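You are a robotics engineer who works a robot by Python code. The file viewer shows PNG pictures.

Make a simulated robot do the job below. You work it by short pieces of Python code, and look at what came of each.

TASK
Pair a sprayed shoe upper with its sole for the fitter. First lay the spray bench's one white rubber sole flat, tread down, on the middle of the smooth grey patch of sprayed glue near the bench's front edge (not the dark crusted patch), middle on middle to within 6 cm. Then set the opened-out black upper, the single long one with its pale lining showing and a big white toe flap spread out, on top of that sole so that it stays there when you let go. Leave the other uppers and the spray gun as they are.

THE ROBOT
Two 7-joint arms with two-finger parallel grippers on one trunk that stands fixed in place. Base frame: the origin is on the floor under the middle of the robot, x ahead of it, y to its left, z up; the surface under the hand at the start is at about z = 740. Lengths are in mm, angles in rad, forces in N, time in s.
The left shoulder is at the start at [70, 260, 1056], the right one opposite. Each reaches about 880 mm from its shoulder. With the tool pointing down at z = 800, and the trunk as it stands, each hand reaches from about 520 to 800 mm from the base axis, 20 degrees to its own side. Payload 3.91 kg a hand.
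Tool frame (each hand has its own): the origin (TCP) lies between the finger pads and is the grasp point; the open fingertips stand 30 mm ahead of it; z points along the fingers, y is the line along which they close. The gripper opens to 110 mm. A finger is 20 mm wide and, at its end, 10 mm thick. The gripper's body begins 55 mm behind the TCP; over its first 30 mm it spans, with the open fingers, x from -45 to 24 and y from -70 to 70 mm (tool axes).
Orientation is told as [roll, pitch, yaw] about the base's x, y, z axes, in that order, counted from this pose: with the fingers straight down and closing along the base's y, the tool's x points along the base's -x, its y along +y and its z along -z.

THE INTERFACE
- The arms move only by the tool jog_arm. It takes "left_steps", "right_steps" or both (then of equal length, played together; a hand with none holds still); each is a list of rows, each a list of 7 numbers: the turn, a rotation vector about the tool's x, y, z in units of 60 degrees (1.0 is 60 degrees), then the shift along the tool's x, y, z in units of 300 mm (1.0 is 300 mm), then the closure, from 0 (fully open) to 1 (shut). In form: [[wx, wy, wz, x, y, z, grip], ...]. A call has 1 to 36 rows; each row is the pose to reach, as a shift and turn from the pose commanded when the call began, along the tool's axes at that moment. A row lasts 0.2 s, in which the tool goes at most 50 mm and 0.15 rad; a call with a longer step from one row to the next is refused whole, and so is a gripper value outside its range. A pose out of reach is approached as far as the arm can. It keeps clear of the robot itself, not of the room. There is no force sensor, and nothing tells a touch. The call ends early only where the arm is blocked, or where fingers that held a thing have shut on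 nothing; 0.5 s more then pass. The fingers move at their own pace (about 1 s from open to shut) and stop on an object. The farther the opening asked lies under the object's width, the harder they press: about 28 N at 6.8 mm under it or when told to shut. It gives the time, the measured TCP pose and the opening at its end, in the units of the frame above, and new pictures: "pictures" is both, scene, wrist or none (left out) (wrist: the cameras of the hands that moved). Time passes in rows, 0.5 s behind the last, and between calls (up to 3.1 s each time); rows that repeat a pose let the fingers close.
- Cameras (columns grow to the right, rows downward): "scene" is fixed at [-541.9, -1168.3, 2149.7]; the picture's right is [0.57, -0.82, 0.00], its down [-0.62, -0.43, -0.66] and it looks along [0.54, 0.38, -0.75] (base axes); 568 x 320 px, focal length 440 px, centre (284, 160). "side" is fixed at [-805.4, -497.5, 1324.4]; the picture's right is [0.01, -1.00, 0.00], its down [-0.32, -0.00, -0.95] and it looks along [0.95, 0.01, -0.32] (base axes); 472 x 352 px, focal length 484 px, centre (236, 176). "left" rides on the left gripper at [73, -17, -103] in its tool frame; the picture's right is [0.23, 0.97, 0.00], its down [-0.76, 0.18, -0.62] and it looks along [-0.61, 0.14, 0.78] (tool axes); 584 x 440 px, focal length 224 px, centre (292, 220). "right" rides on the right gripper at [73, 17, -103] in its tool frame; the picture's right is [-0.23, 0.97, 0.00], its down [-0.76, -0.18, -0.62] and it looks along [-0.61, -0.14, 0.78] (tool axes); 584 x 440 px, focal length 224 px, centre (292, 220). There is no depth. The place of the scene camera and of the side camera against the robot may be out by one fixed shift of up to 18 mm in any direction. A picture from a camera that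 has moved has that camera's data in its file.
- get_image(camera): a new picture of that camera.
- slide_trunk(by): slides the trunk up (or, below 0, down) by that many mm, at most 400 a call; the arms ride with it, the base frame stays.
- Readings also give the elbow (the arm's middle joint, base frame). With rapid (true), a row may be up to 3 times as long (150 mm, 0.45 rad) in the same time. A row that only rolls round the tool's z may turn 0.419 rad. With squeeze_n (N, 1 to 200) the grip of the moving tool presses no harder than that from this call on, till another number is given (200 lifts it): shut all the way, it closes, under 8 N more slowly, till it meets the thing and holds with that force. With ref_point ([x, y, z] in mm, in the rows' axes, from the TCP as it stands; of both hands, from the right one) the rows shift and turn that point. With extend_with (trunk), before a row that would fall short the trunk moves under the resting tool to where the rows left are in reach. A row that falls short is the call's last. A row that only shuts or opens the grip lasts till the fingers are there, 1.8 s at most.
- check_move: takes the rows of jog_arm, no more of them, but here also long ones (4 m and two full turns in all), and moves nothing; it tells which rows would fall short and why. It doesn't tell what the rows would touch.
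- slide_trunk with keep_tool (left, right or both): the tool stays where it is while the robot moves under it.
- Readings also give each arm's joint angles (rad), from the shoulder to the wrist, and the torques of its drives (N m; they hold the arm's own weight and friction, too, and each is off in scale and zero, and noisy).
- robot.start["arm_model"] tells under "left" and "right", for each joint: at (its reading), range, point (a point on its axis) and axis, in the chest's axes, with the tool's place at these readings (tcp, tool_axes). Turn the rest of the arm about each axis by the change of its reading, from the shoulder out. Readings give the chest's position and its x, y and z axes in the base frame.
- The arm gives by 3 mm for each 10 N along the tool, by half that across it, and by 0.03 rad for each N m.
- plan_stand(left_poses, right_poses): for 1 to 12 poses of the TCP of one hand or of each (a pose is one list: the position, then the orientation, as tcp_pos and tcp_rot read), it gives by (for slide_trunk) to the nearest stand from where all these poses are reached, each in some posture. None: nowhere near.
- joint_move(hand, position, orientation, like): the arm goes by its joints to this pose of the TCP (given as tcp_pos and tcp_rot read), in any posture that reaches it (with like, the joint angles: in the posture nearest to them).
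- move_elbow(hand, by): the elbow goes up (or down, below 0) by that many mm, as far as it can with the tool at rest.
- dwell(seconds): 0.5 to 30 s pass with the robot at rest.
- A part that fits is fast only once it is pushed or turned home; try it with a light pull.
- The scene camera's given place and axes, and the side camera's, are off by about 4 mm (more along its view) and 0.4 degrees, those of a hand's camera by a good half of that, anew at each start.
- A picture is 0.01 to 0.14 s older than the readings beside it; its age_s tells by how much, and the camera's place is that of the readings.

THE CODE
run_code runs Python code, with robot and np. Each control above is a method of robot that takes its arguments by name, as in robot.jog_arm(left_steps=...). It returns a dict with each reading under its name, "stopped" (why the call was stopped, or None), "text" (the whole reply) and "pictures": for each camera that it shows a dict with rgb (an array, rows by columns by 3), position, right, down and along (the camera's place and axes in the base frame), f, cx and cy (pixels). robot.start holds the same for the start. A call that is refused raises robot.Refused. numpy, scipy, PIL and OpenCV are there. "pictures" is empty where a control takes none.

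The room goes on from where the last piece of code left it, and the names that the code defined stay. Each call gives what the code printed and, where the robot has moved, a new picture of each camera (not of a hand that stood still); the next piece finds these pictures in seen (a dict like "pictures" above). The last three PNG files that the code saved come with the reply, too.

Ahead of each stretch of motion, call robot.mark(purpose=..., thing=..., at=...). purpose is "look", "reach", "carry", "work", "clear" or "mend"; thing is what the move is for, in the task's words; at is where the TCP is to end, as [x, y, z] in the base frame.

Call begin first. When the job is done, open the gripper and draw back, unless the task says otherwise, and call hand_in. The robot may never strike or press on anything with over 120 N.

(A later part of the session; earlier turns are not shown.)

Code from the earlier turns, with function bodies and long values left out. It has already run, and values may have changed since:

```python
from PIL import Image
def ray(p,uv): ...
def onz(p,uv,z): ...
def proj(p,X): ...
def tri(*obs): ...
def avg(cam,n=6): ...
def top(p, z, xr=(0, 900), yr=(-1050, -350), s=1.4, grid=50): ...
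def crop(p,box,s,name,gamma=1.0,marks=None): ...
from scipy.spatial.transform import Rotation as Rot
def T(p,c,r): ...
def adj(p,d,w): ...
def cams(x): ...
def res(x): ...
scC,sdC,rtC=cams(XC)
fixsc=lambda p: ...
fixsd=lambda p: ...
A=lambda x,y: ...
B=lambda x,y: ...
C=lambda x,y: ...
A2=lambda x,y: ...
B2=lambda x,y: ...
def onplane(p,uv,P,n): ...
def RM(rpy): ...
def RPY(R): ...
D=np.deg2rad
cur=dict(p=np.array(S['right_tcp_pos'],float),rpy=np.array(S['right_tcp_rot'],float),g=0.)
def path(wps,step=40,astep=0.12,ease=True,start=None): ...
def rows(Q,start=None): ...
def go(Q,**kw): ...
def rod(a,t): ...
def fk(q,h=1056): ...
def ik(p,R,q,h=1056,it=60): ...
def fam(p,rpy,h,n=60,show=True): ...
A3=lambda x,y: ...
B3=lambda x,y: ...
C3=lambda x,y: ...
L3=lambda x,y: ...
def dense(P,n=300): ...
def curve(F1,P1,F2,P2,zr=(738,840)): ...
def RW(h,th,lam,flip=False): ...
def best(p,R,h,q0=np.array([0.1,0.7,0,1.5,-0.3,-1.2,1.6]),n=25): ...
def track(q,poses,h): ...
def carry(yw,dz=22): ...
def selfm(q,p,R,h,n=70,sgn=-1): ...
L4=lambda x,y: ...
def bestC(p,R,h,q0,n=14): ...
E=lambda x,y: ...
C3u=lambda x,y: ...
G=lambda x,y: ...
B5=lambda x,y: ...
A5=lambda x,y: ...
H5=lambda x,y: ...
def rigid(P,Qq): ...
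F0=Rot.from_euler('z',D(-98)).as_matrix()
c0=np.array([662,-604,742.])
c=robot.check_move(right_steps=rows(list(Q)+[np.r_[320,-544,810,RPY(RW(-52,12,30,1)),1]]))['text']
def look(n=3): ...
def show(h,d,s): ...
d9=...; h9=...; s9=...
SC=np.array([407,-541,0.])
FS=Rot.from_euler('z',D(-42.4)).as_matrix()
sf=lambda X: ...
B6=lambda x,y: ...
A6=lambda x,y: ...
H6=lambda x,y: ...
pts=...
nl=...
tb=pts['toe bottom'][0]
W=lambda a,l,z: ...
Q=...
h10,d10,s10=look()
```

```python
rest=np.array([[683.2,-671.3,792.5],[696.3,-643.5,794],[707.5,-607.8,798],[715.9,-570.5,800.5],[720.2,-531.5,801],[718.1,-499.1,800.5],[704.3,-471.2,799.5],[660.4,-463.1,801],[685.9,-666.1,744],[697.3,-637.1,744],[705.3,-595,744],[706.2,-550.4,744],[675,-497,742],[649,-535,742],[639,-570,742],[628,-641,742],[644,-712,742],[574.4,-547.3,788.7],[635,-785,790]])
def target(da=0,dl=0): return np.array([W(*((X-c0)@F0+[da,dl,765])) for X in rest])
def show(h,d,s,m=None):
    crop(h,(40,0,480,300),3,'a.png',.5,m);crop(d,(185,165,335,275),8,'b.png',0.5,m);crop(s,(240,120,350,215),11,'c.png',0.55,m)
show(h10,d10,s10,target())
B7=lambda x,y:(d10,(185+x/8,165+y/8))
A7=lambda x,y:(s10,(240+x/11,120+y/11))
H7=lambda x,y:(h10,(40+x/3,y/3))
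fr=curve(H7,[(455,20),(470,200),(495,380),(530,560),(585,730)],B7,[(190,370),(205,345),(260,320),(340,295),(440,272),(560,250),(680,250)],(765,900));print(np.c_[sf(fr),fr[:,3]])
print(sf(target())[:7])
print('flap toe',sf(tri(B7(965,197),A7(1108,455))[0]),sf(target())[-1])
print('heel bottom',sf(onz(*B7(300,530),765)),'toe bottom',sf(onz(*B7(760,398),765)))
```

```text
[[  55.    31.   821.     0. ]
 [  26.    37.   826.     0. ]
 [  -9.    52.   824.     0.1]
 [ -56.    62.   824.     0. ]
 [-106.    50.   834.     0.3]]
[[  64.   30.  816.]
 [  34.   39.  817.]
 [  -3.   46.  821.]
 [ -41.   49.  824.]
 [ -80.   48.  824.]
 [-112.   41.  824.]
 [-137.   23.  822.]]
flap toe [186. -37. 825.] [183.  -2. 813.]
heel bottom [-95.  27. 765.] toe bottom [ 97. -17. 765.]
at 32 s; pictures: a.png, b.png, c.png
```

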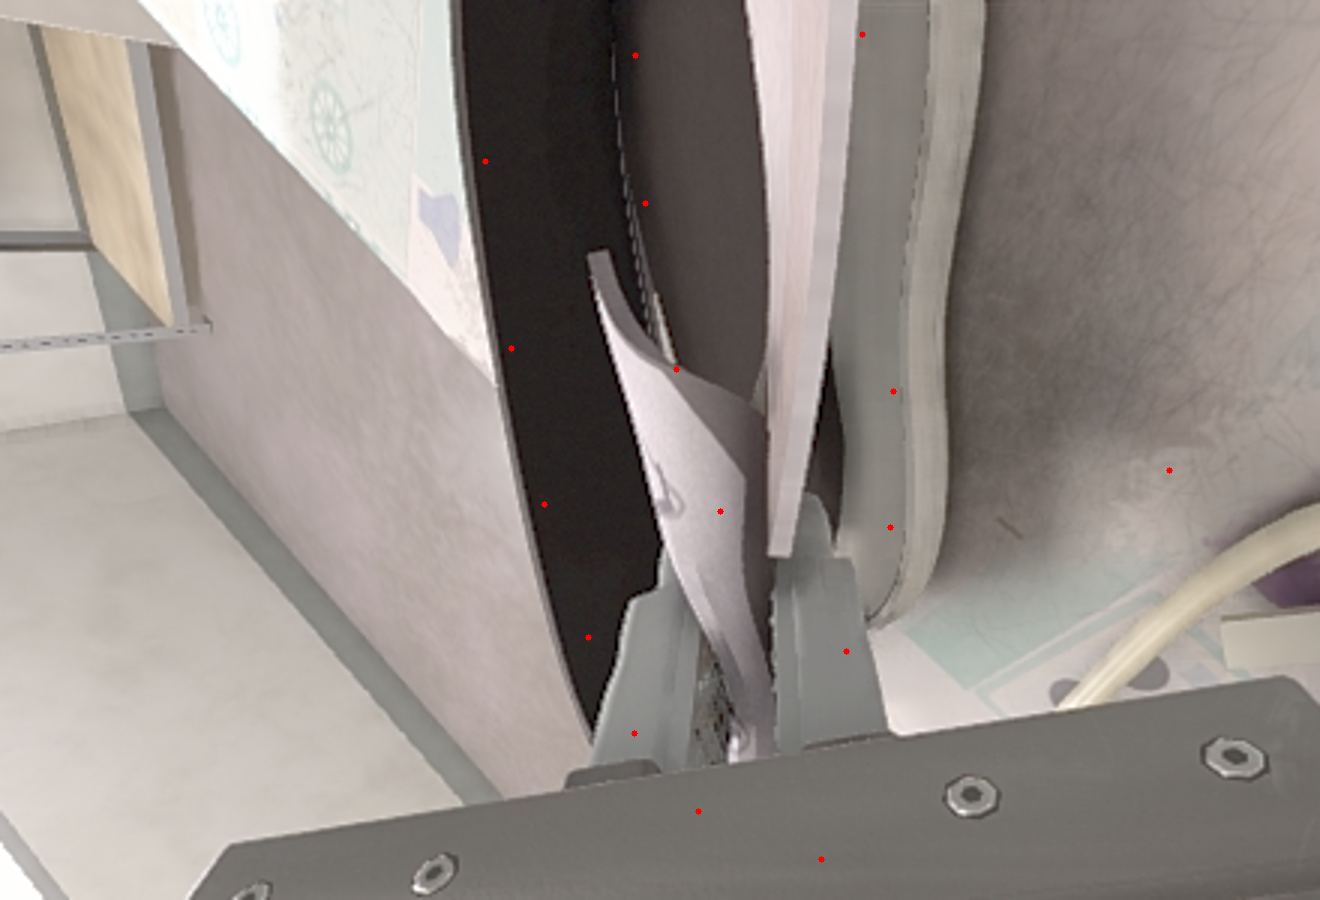

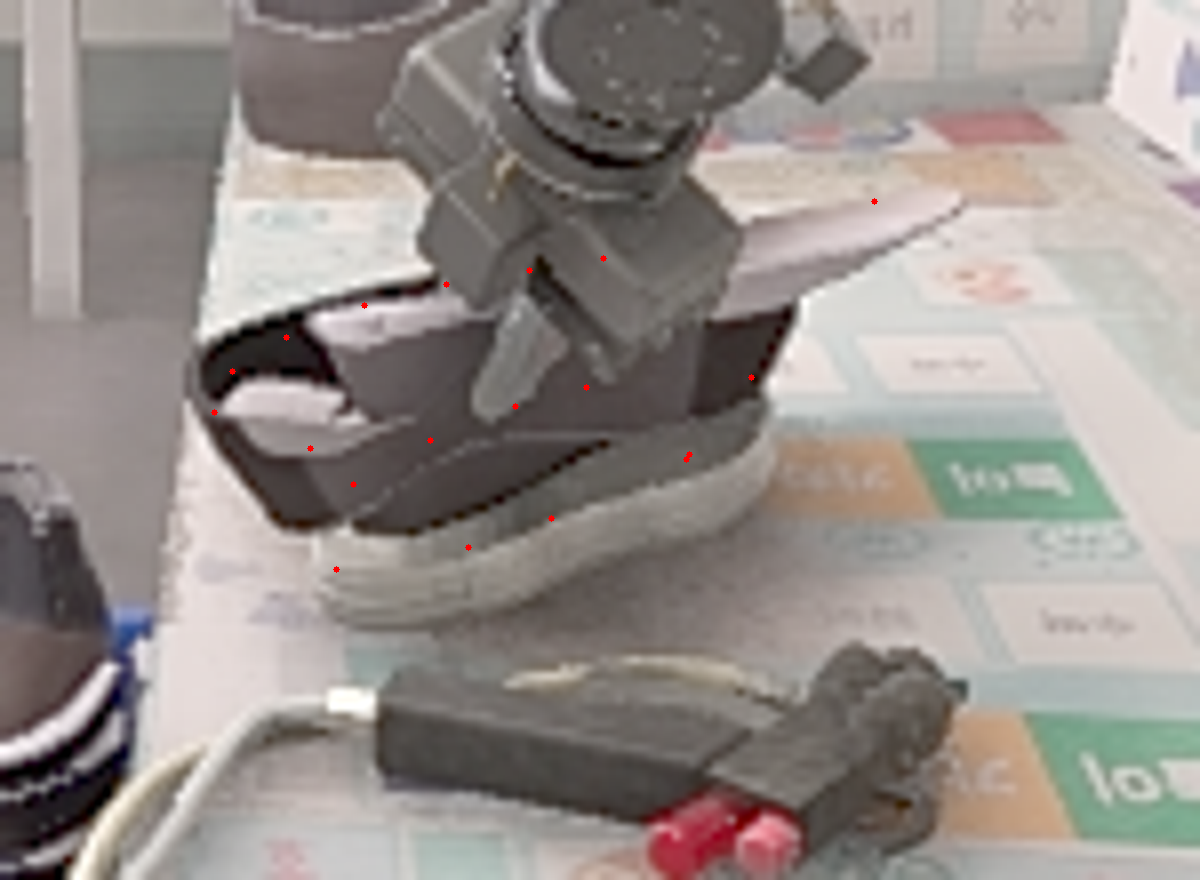

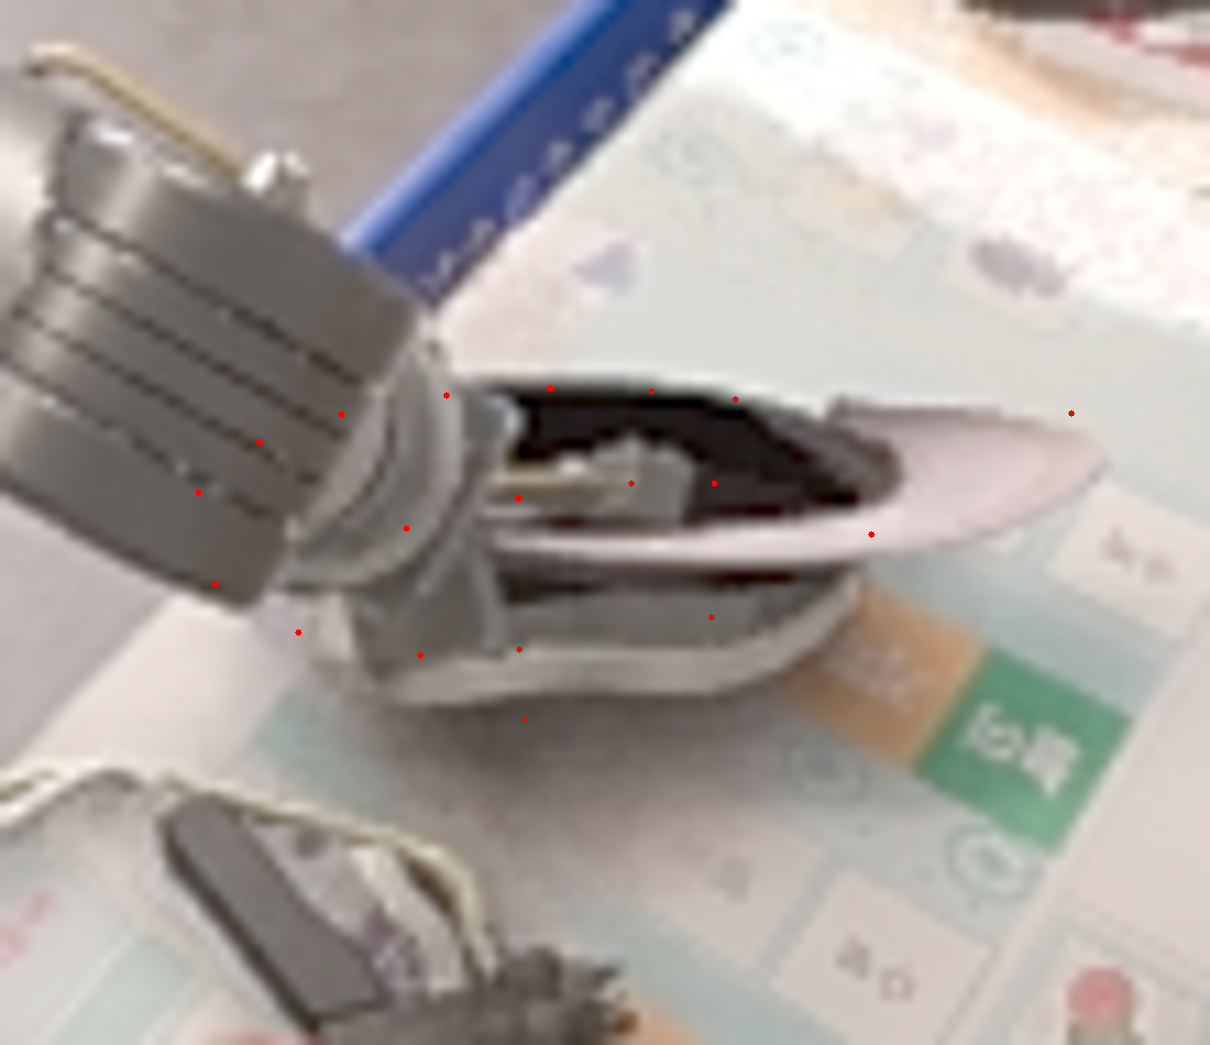

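```python
robot.mark(purpose='carry',thing='opened-out black upper',at=W(-67,-58,813).tolist())
Q=path([(W(-65,-50,832),RPY(RW(-42,13,31,1)),1),(W(-67,-58,813),RPY(RW(-47,10,28,1)),1)],step=12,astep=.06)
r=go(Q)
h11,d11,s11=look();show(h11,d11,s11,target())
```

```text
aim [ 318.414 -538.652  813.      -0.495    0.154    2.239    1.   ] rows 5 stopped None
time_s 33.8
right_tcp_pos [319.9, -539.7, 812.8]
right_tcp_rot [-0.496, 0.149, 2.24]
right_opening 10.4
right_joint angles [0.986, 1.592, -2.012, 1.895, -0.065, -0.112, -0.649]
right_joint torques [2.73, 10.01, 2.08, 1.75, 0.7, 0.19, 0.11]
right_elbow [76.3, -639.0, 1241.3]
right joints allow a turn about the tool's z of [3.665, -2.269]
chest position [0.0, 0.3, 1264.1]
at 34 s; pictures: scene, right, side, a.png, b.png, c.png
```

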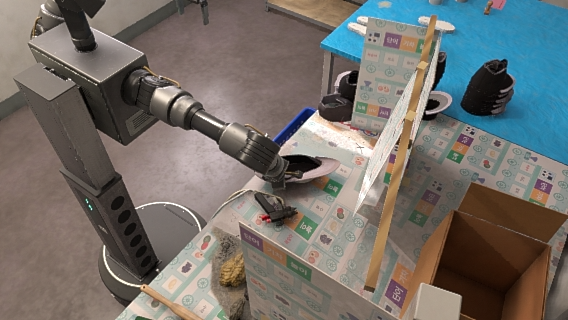

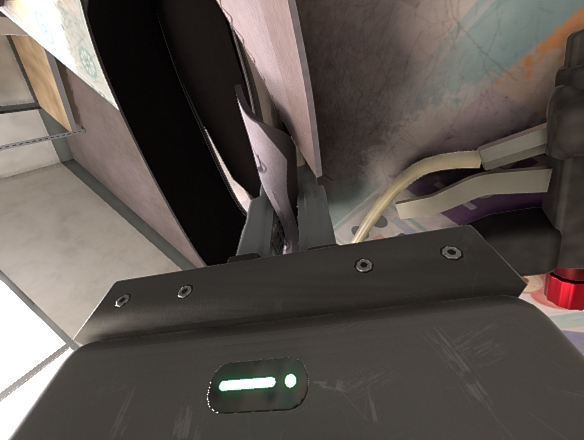

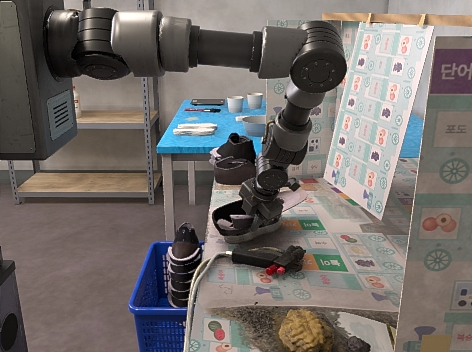

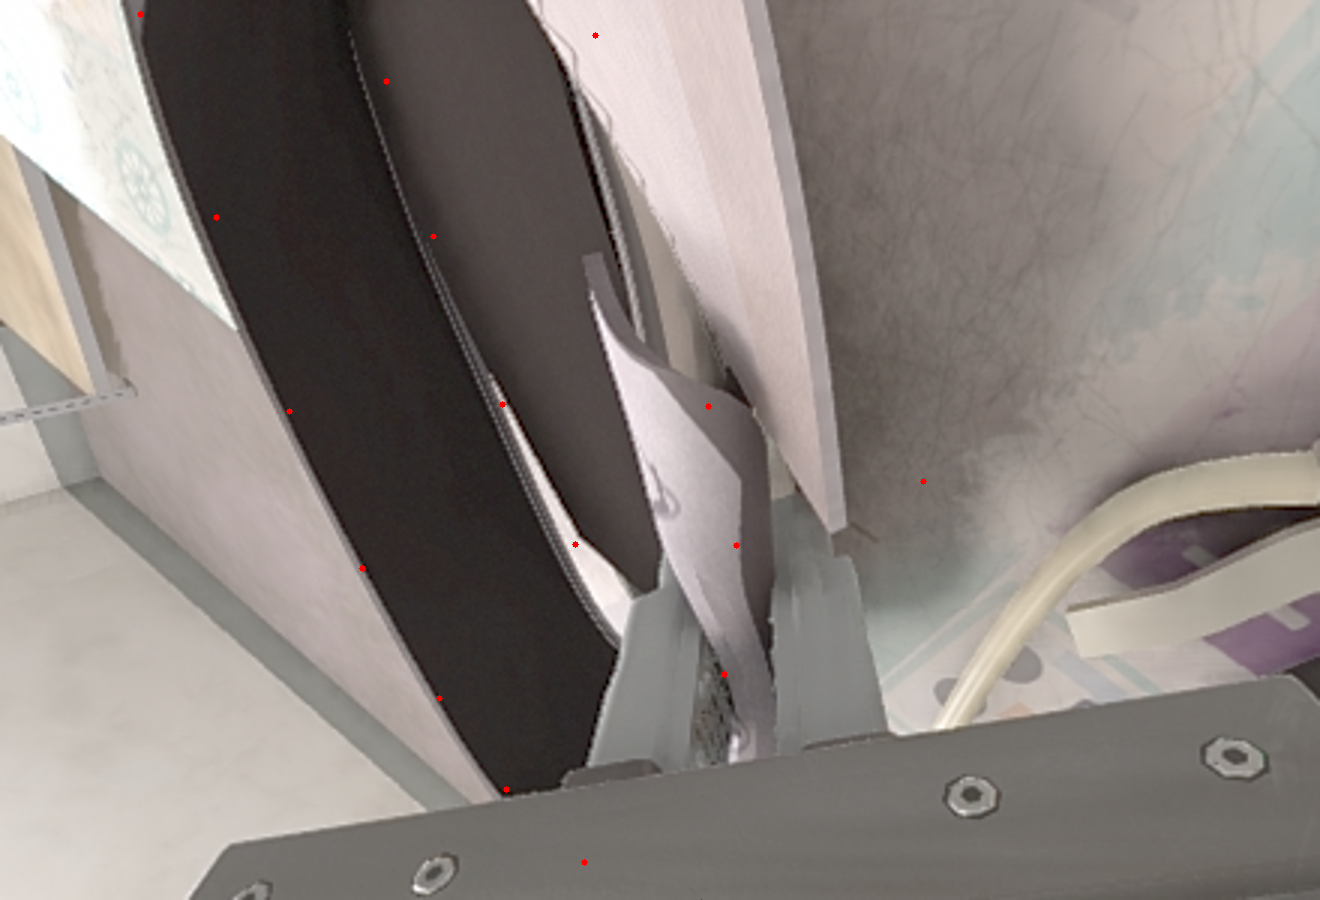

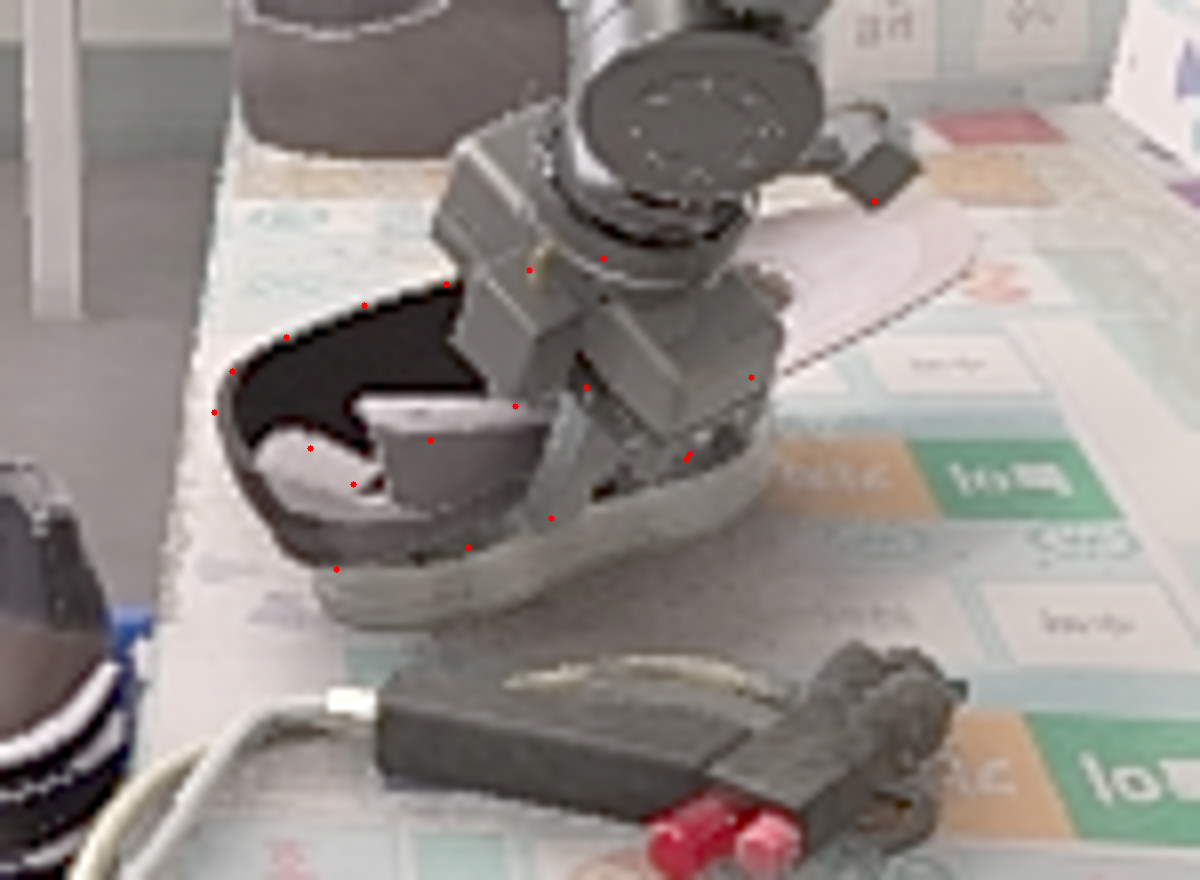

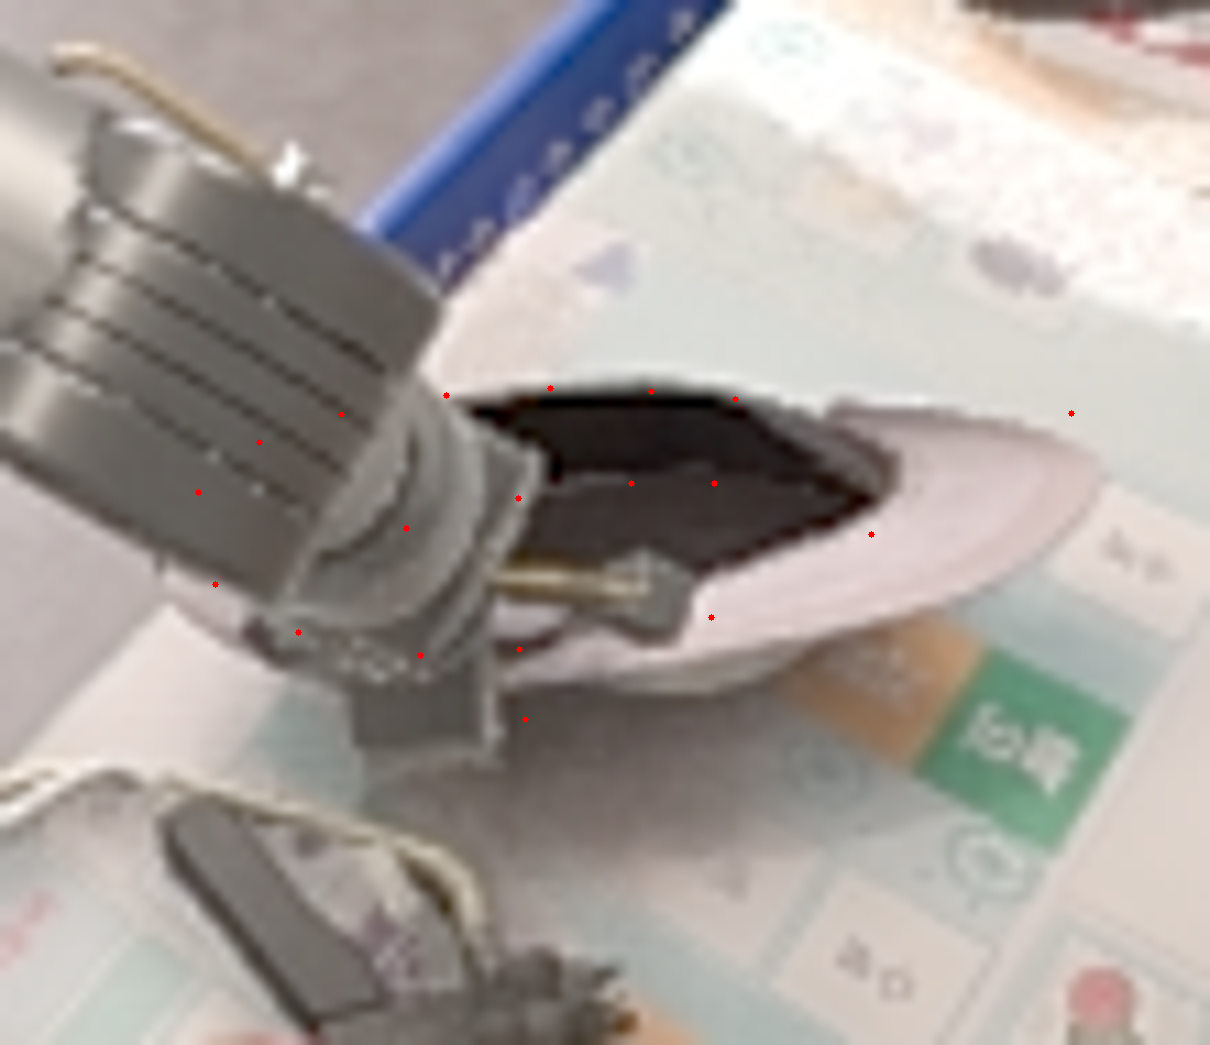

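```python
pe=W(-61,-49,817);re_=RPY(RW(-53,7,19,1))
robot.mark(purpose='clear',thing='opened-out black upper',at=pe.tolist())
p0=cur['p'].copy();r0=cur['rpy'].copy()
Q=np.array([np.r_[p0+(pe-p0)*t,r0+(re_-r0)*t,1-o/110] for t,o in((0,20),(.05,32),(.2,45),(.4,58),(.6,70),(.8,82),(1,90))])
r=go(Q)
h12,d12,s12=look();show(h12,d12,s12,target())
```

```text
aim [ 328.913 -536.052  817.      -0.334    0.115    2.177    0.182] rows 7 stopped None
time_s 36.1
right_tcp_pos [331.0, -536.6, 818.3]
right_tcp_rot [-0.332, 0.112, 2.172]
right_opening 90.2
right_joint angles [1.063, 1.553, -1.913, 1.93, -0.396, -0.25, -0.456]
right_joint torques [4.02, 8.54, 2.49, 1.4, 0.43, 0.11, 0.11]
right_elbow [93.8, -637.4, 1236.8]
right joints allow a turn about the tool's z of [3.316, -2.443]
chest position [0.2, 0.4, 1264.1]
at 36 s; pictures: scene, right, side, a.png, b.png, c.png
```

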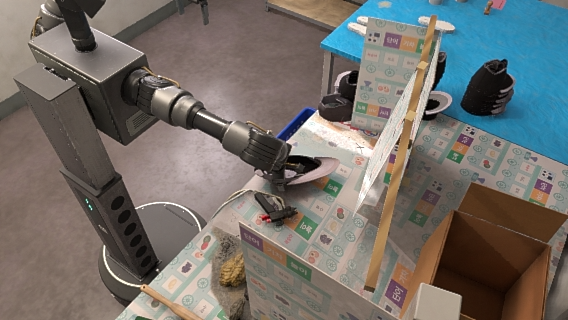

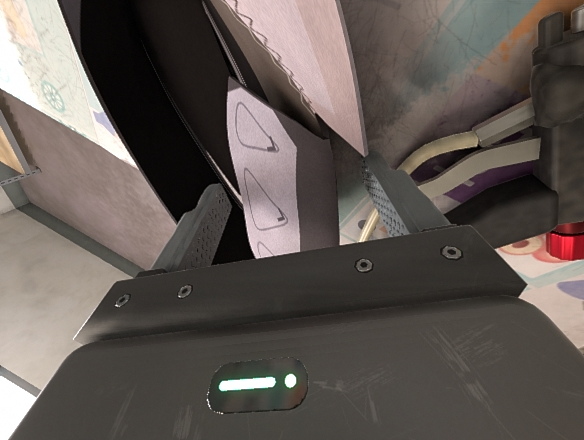

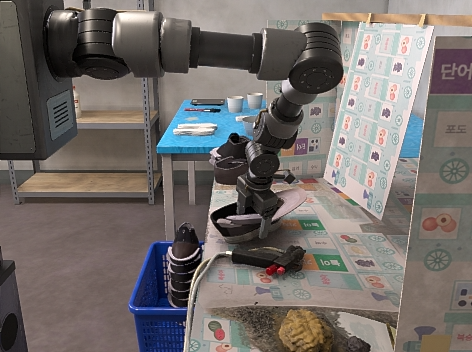

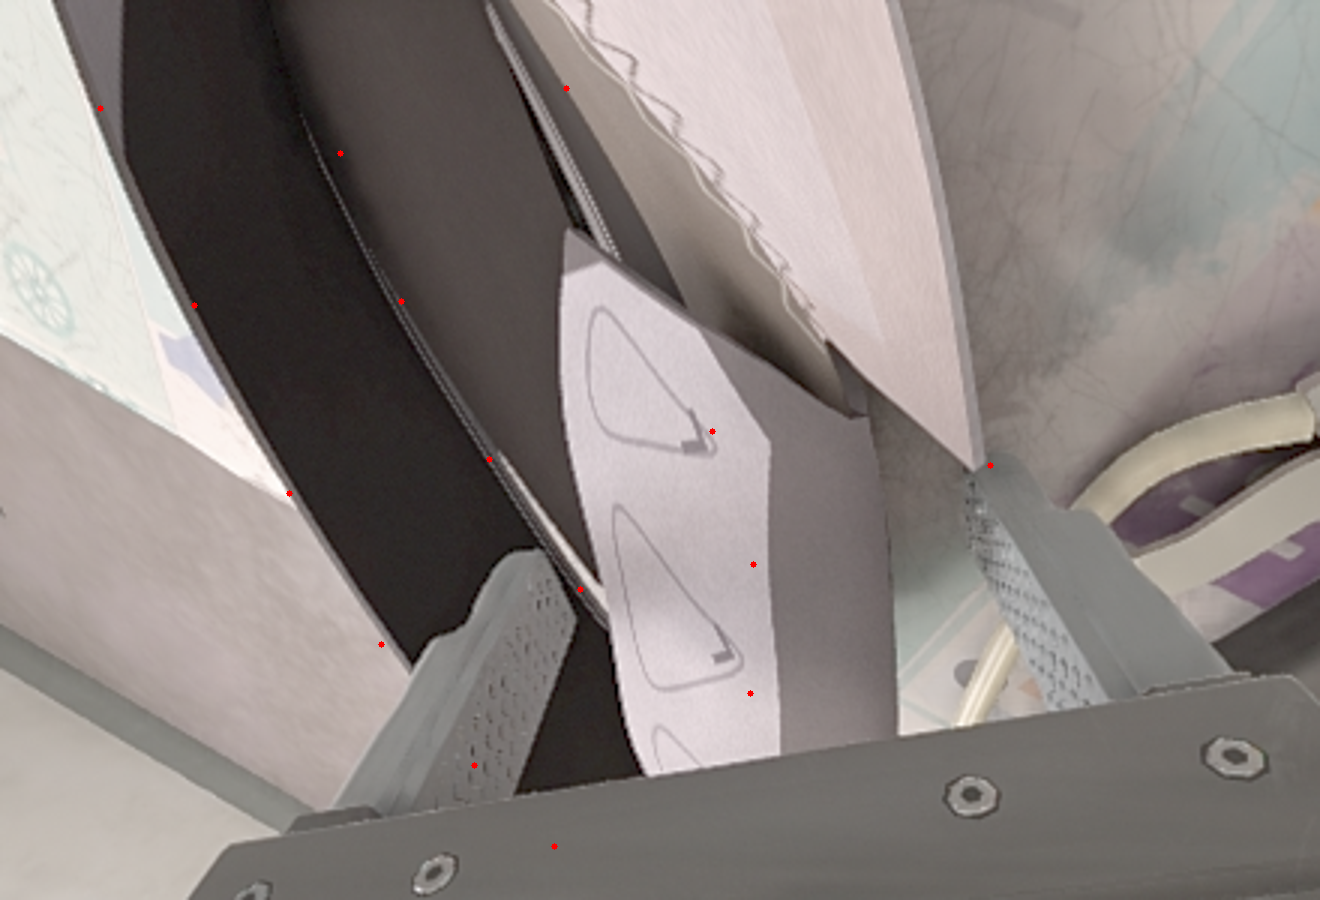

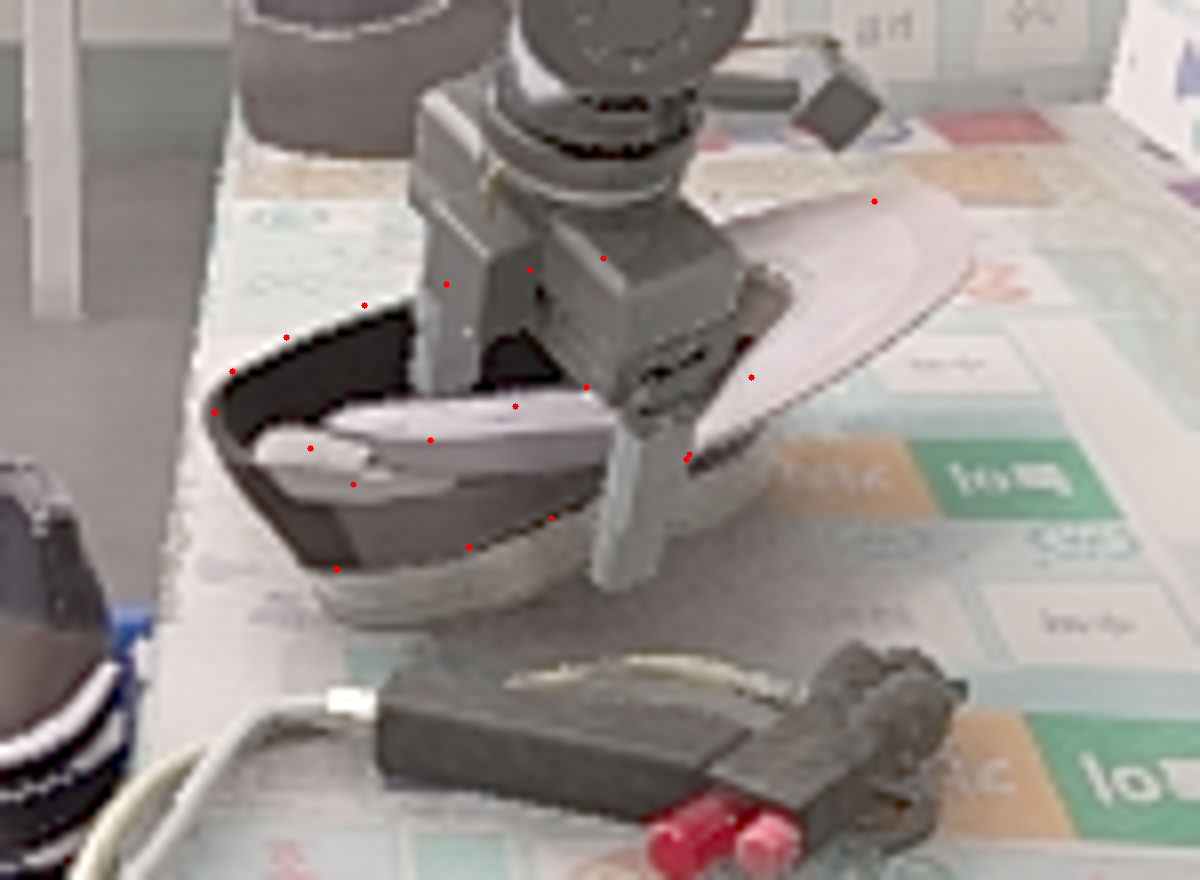

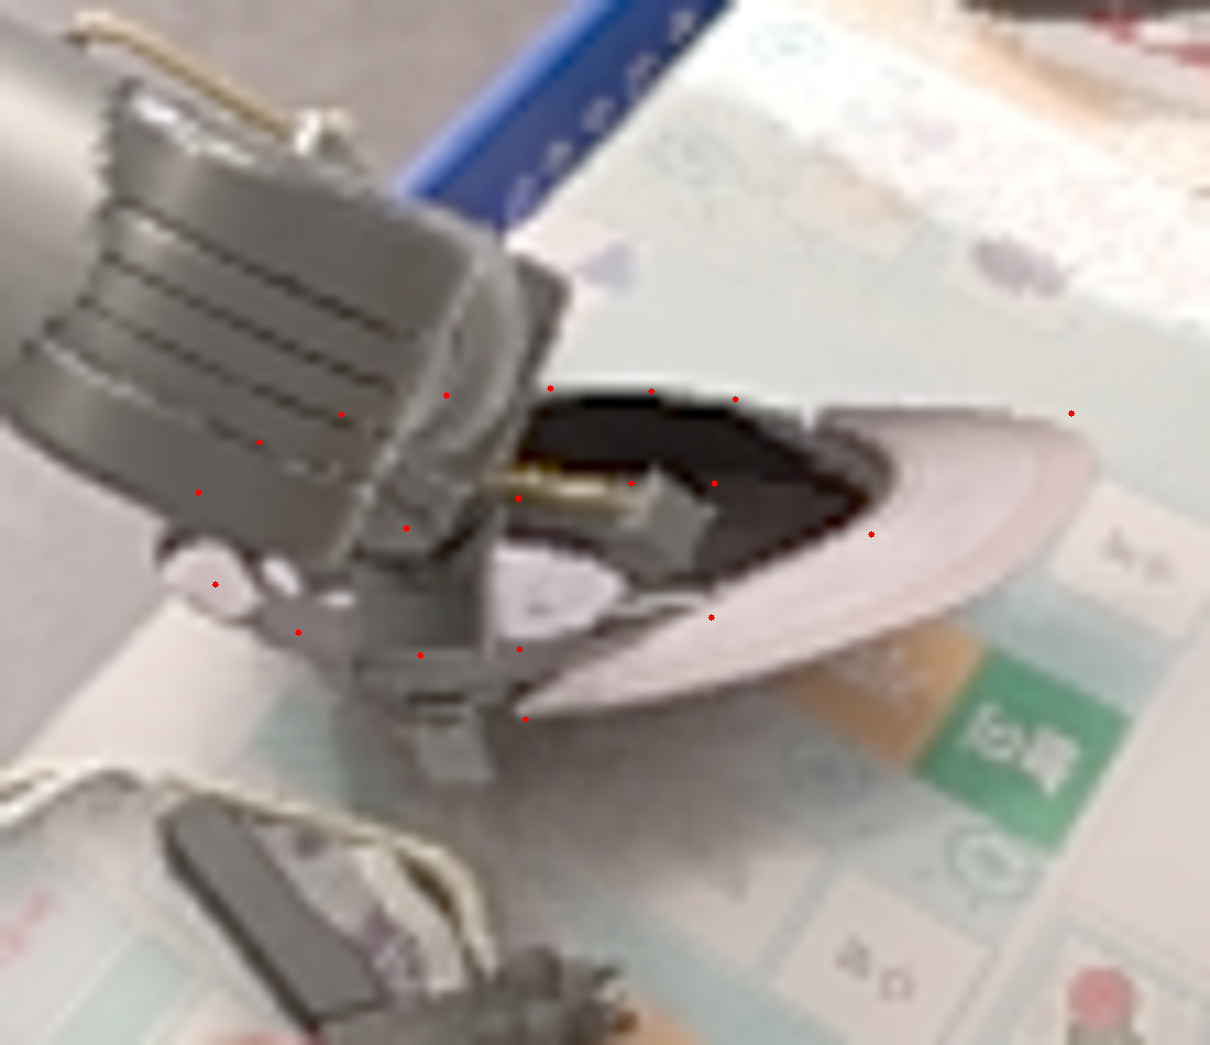

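```python
pf=np.array([325.,-480,985])
robot.mark(purpose='clear',thing='opened-out black upper',at=pf.tolist())
Q=path([(W(-68,-58,870),re_,cur['g']),(pf,re_,0)],step=35)
c=robot.check_move(right_steps=rows(Q))['text'];print(c)
if c.startswith('every'):
    r=go(Q)
    h13,d13,s13=look();show(h13,d13,s13)
```

```text
every row is in reach
aim [ 325.    -480.     985.      -0.334    0.115    2.177    0.   ] rows 7 stopped None
time_s 38.0
right_tcp_pos [326.8, -483.3, 985.6]
right_tcp_rot [-0.334, 0.11, 2.175]
right_opening 109.9
right_joint angles [1.353, 1.71, -1.515, 2.368, -1.101, -0.209, -0.021]
right_joint torques [2.19, 3.98, 3.17, 0.92, 0.53, -0.04, 0.05]
right_elbow [49.9, -640.4, 1270.8]
right joints allow a turn about the tool's z of [2.967, -2.967]
chest position [0.8, -1.3, 1264.4]
at 38 s; pictures: scene, right, side, a.png, b.png, c.png
```

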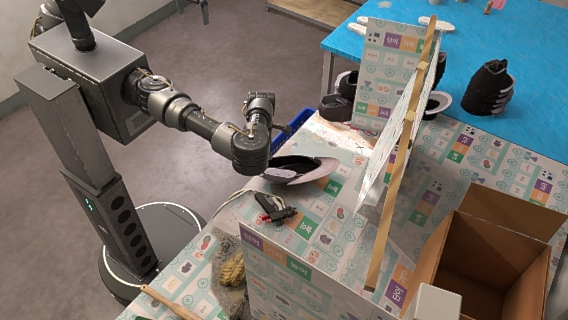

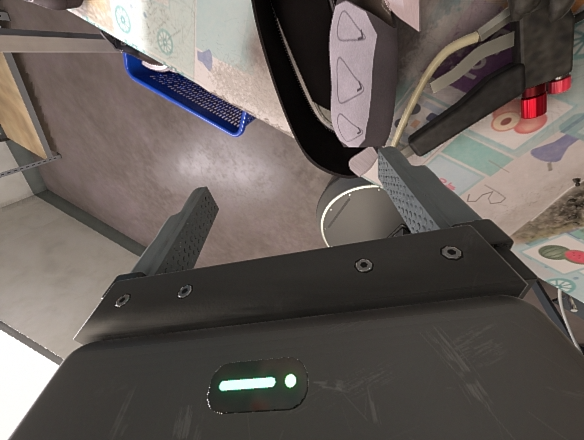

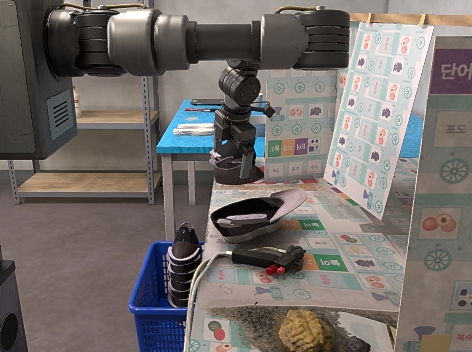

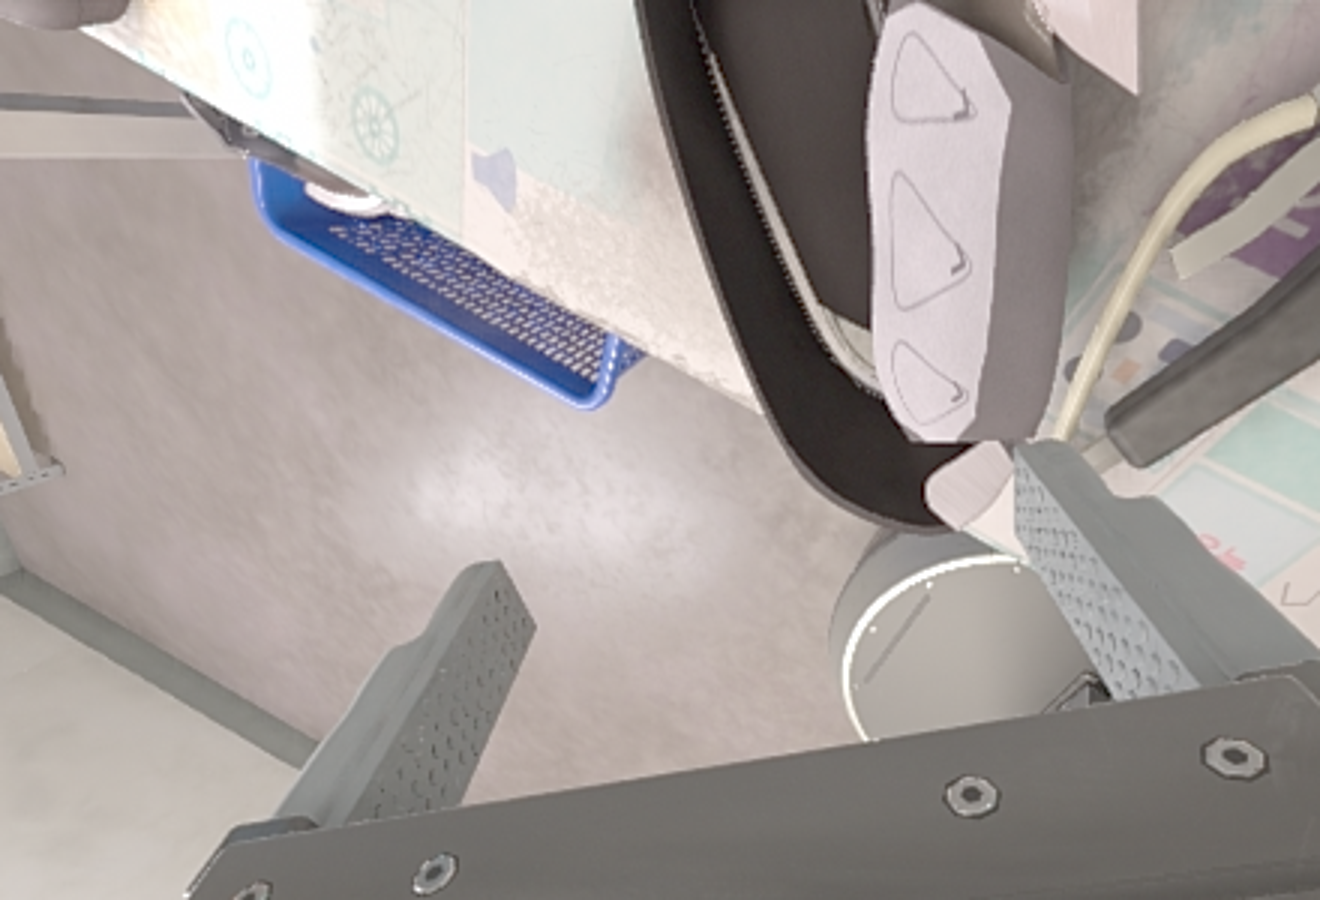

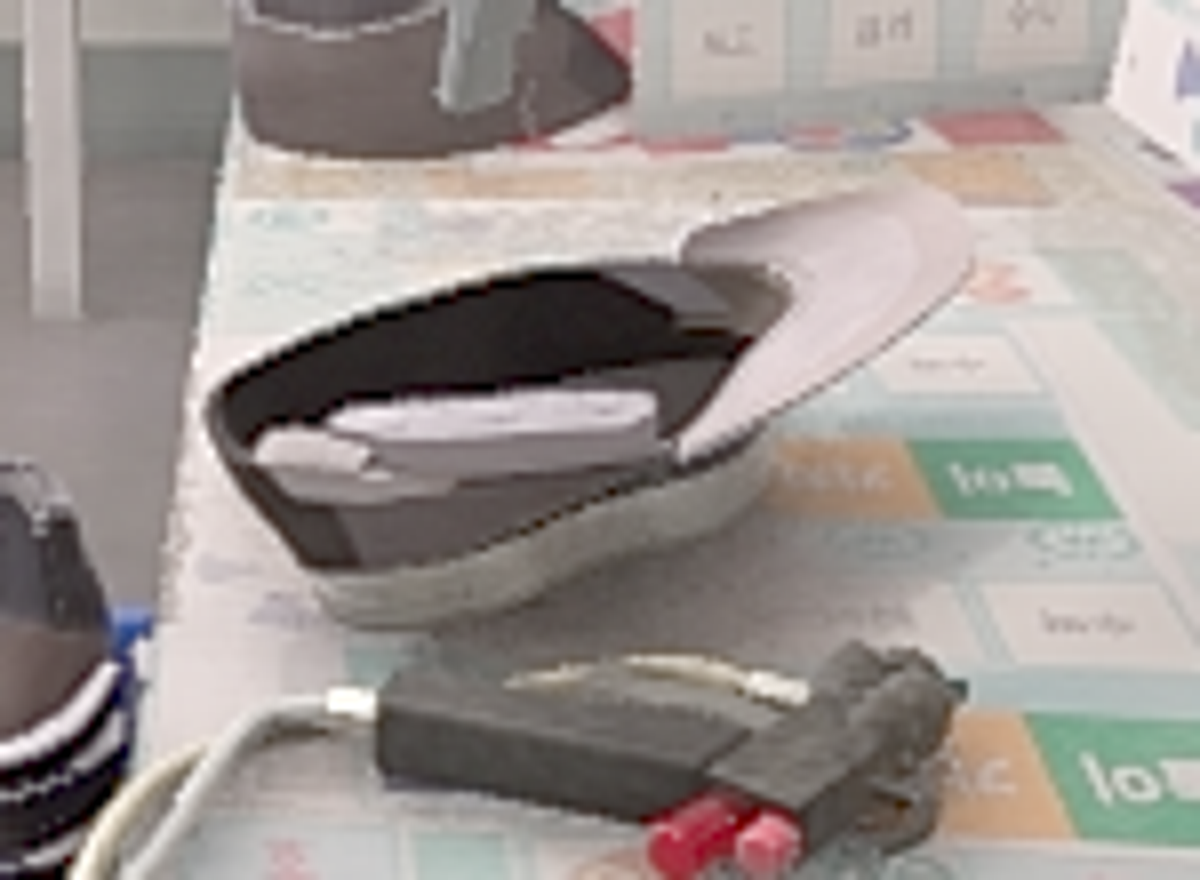

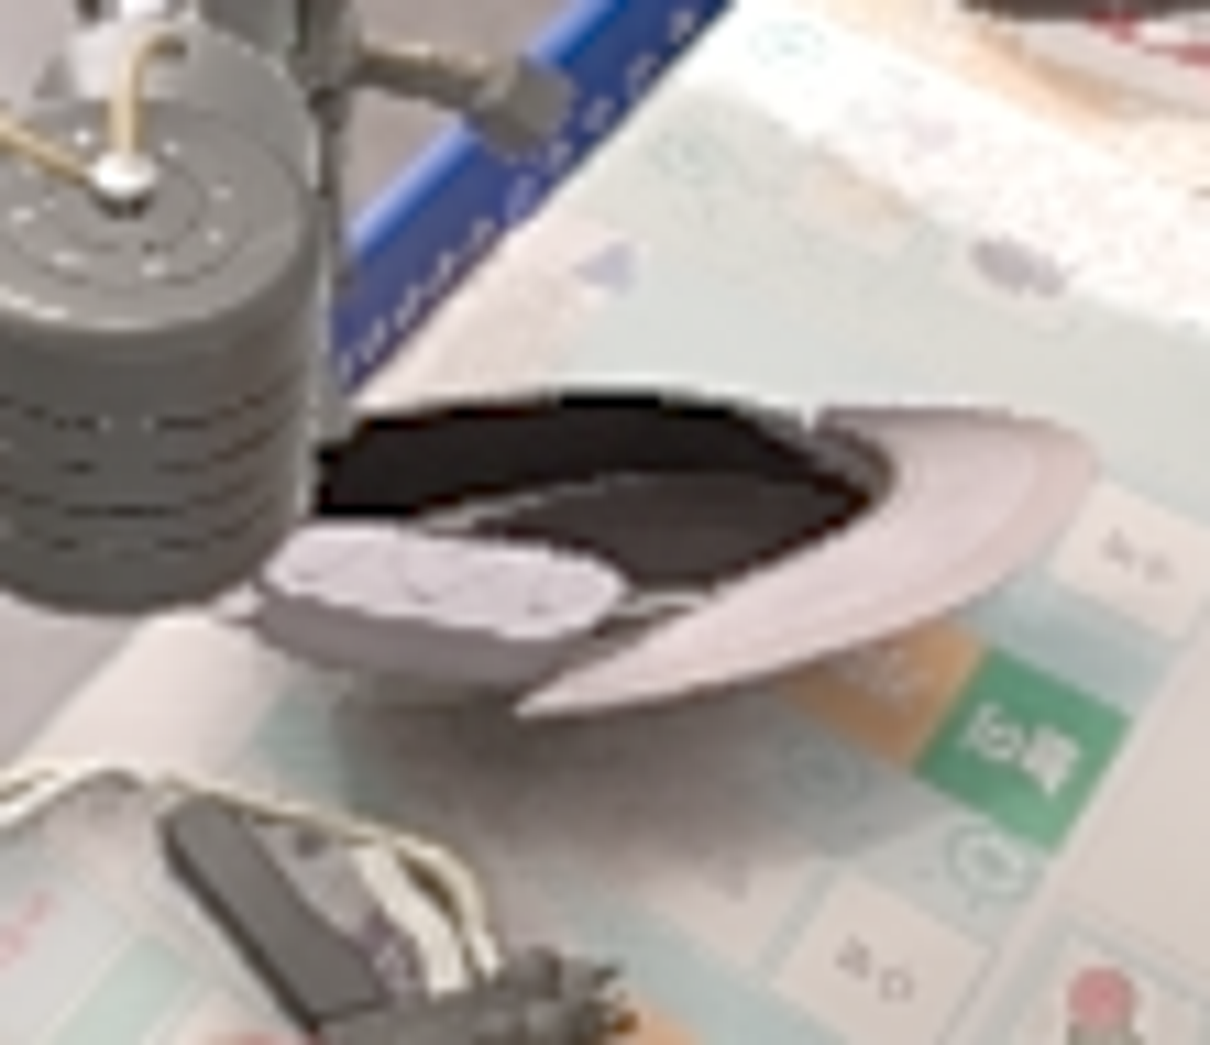

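```python
robot.dwell(seconds=3)
h14,d14,s14=look()
def dif(a,b):
    A_=a['rgb']/a['rgb'].mean();B_=b['rgb']/b['rgb'].mean()
    return np.clip(128+(A_-B_)*140,0,255).astype(np.uint8)
Image.fromarray(np.hstack([dif(d14,d13),dif(d14,sdC)])).resize((1416,528)).save('a.png')
Image.fromarray(dif(s14,scC)).resize((1136,640)).save('b.png')
Image.fromarray(dif(h14,h13)).save('c.png')
```

```text
at 41 s; pictures: scene, side, a.png, b.png, c.png
```

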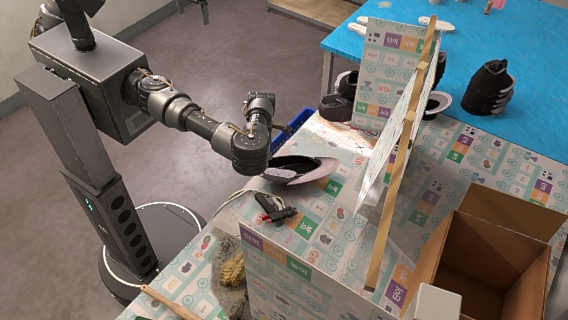

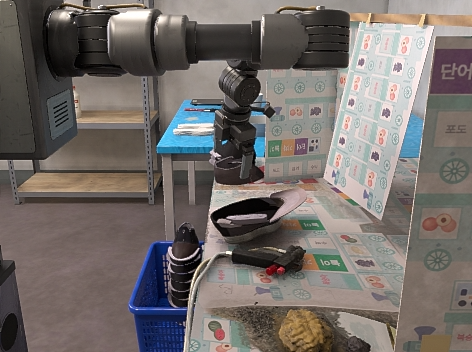

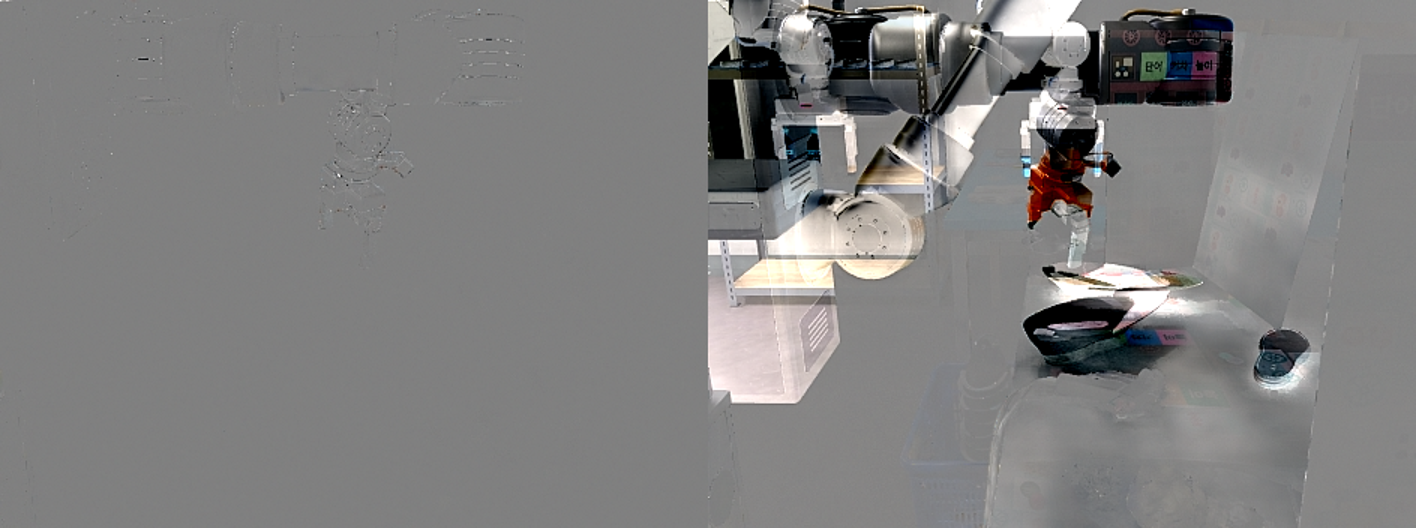

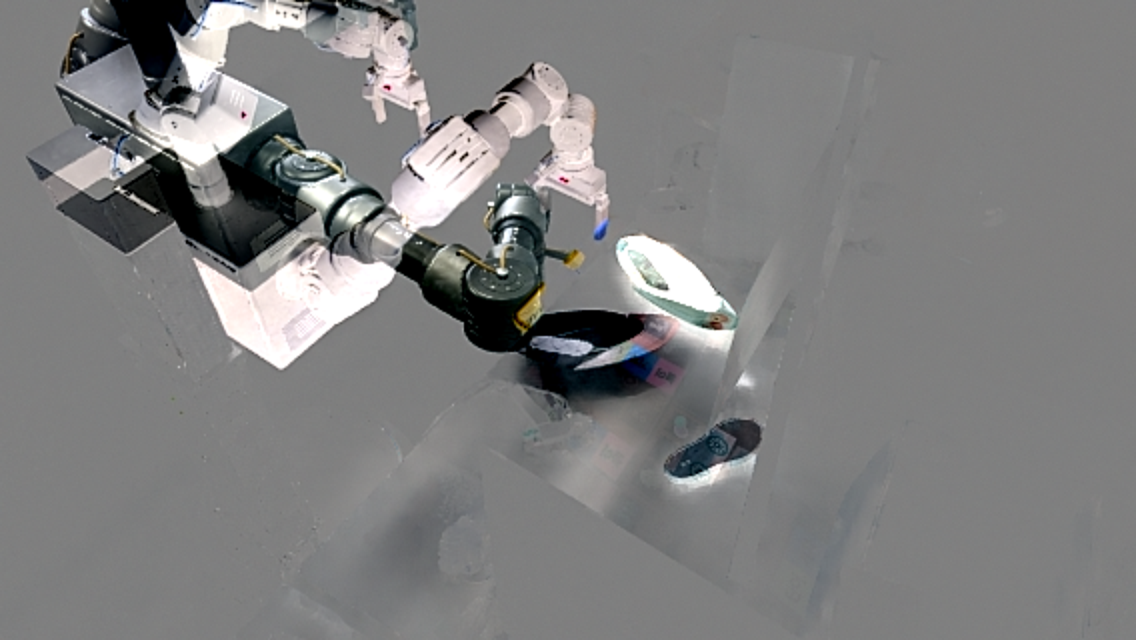

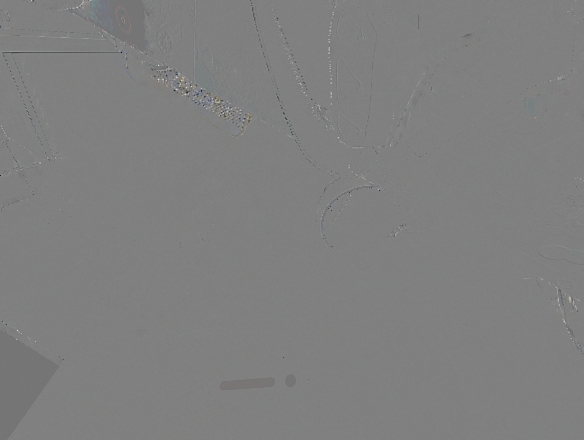

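Request:
hand_in()

```text
Handed in.
```

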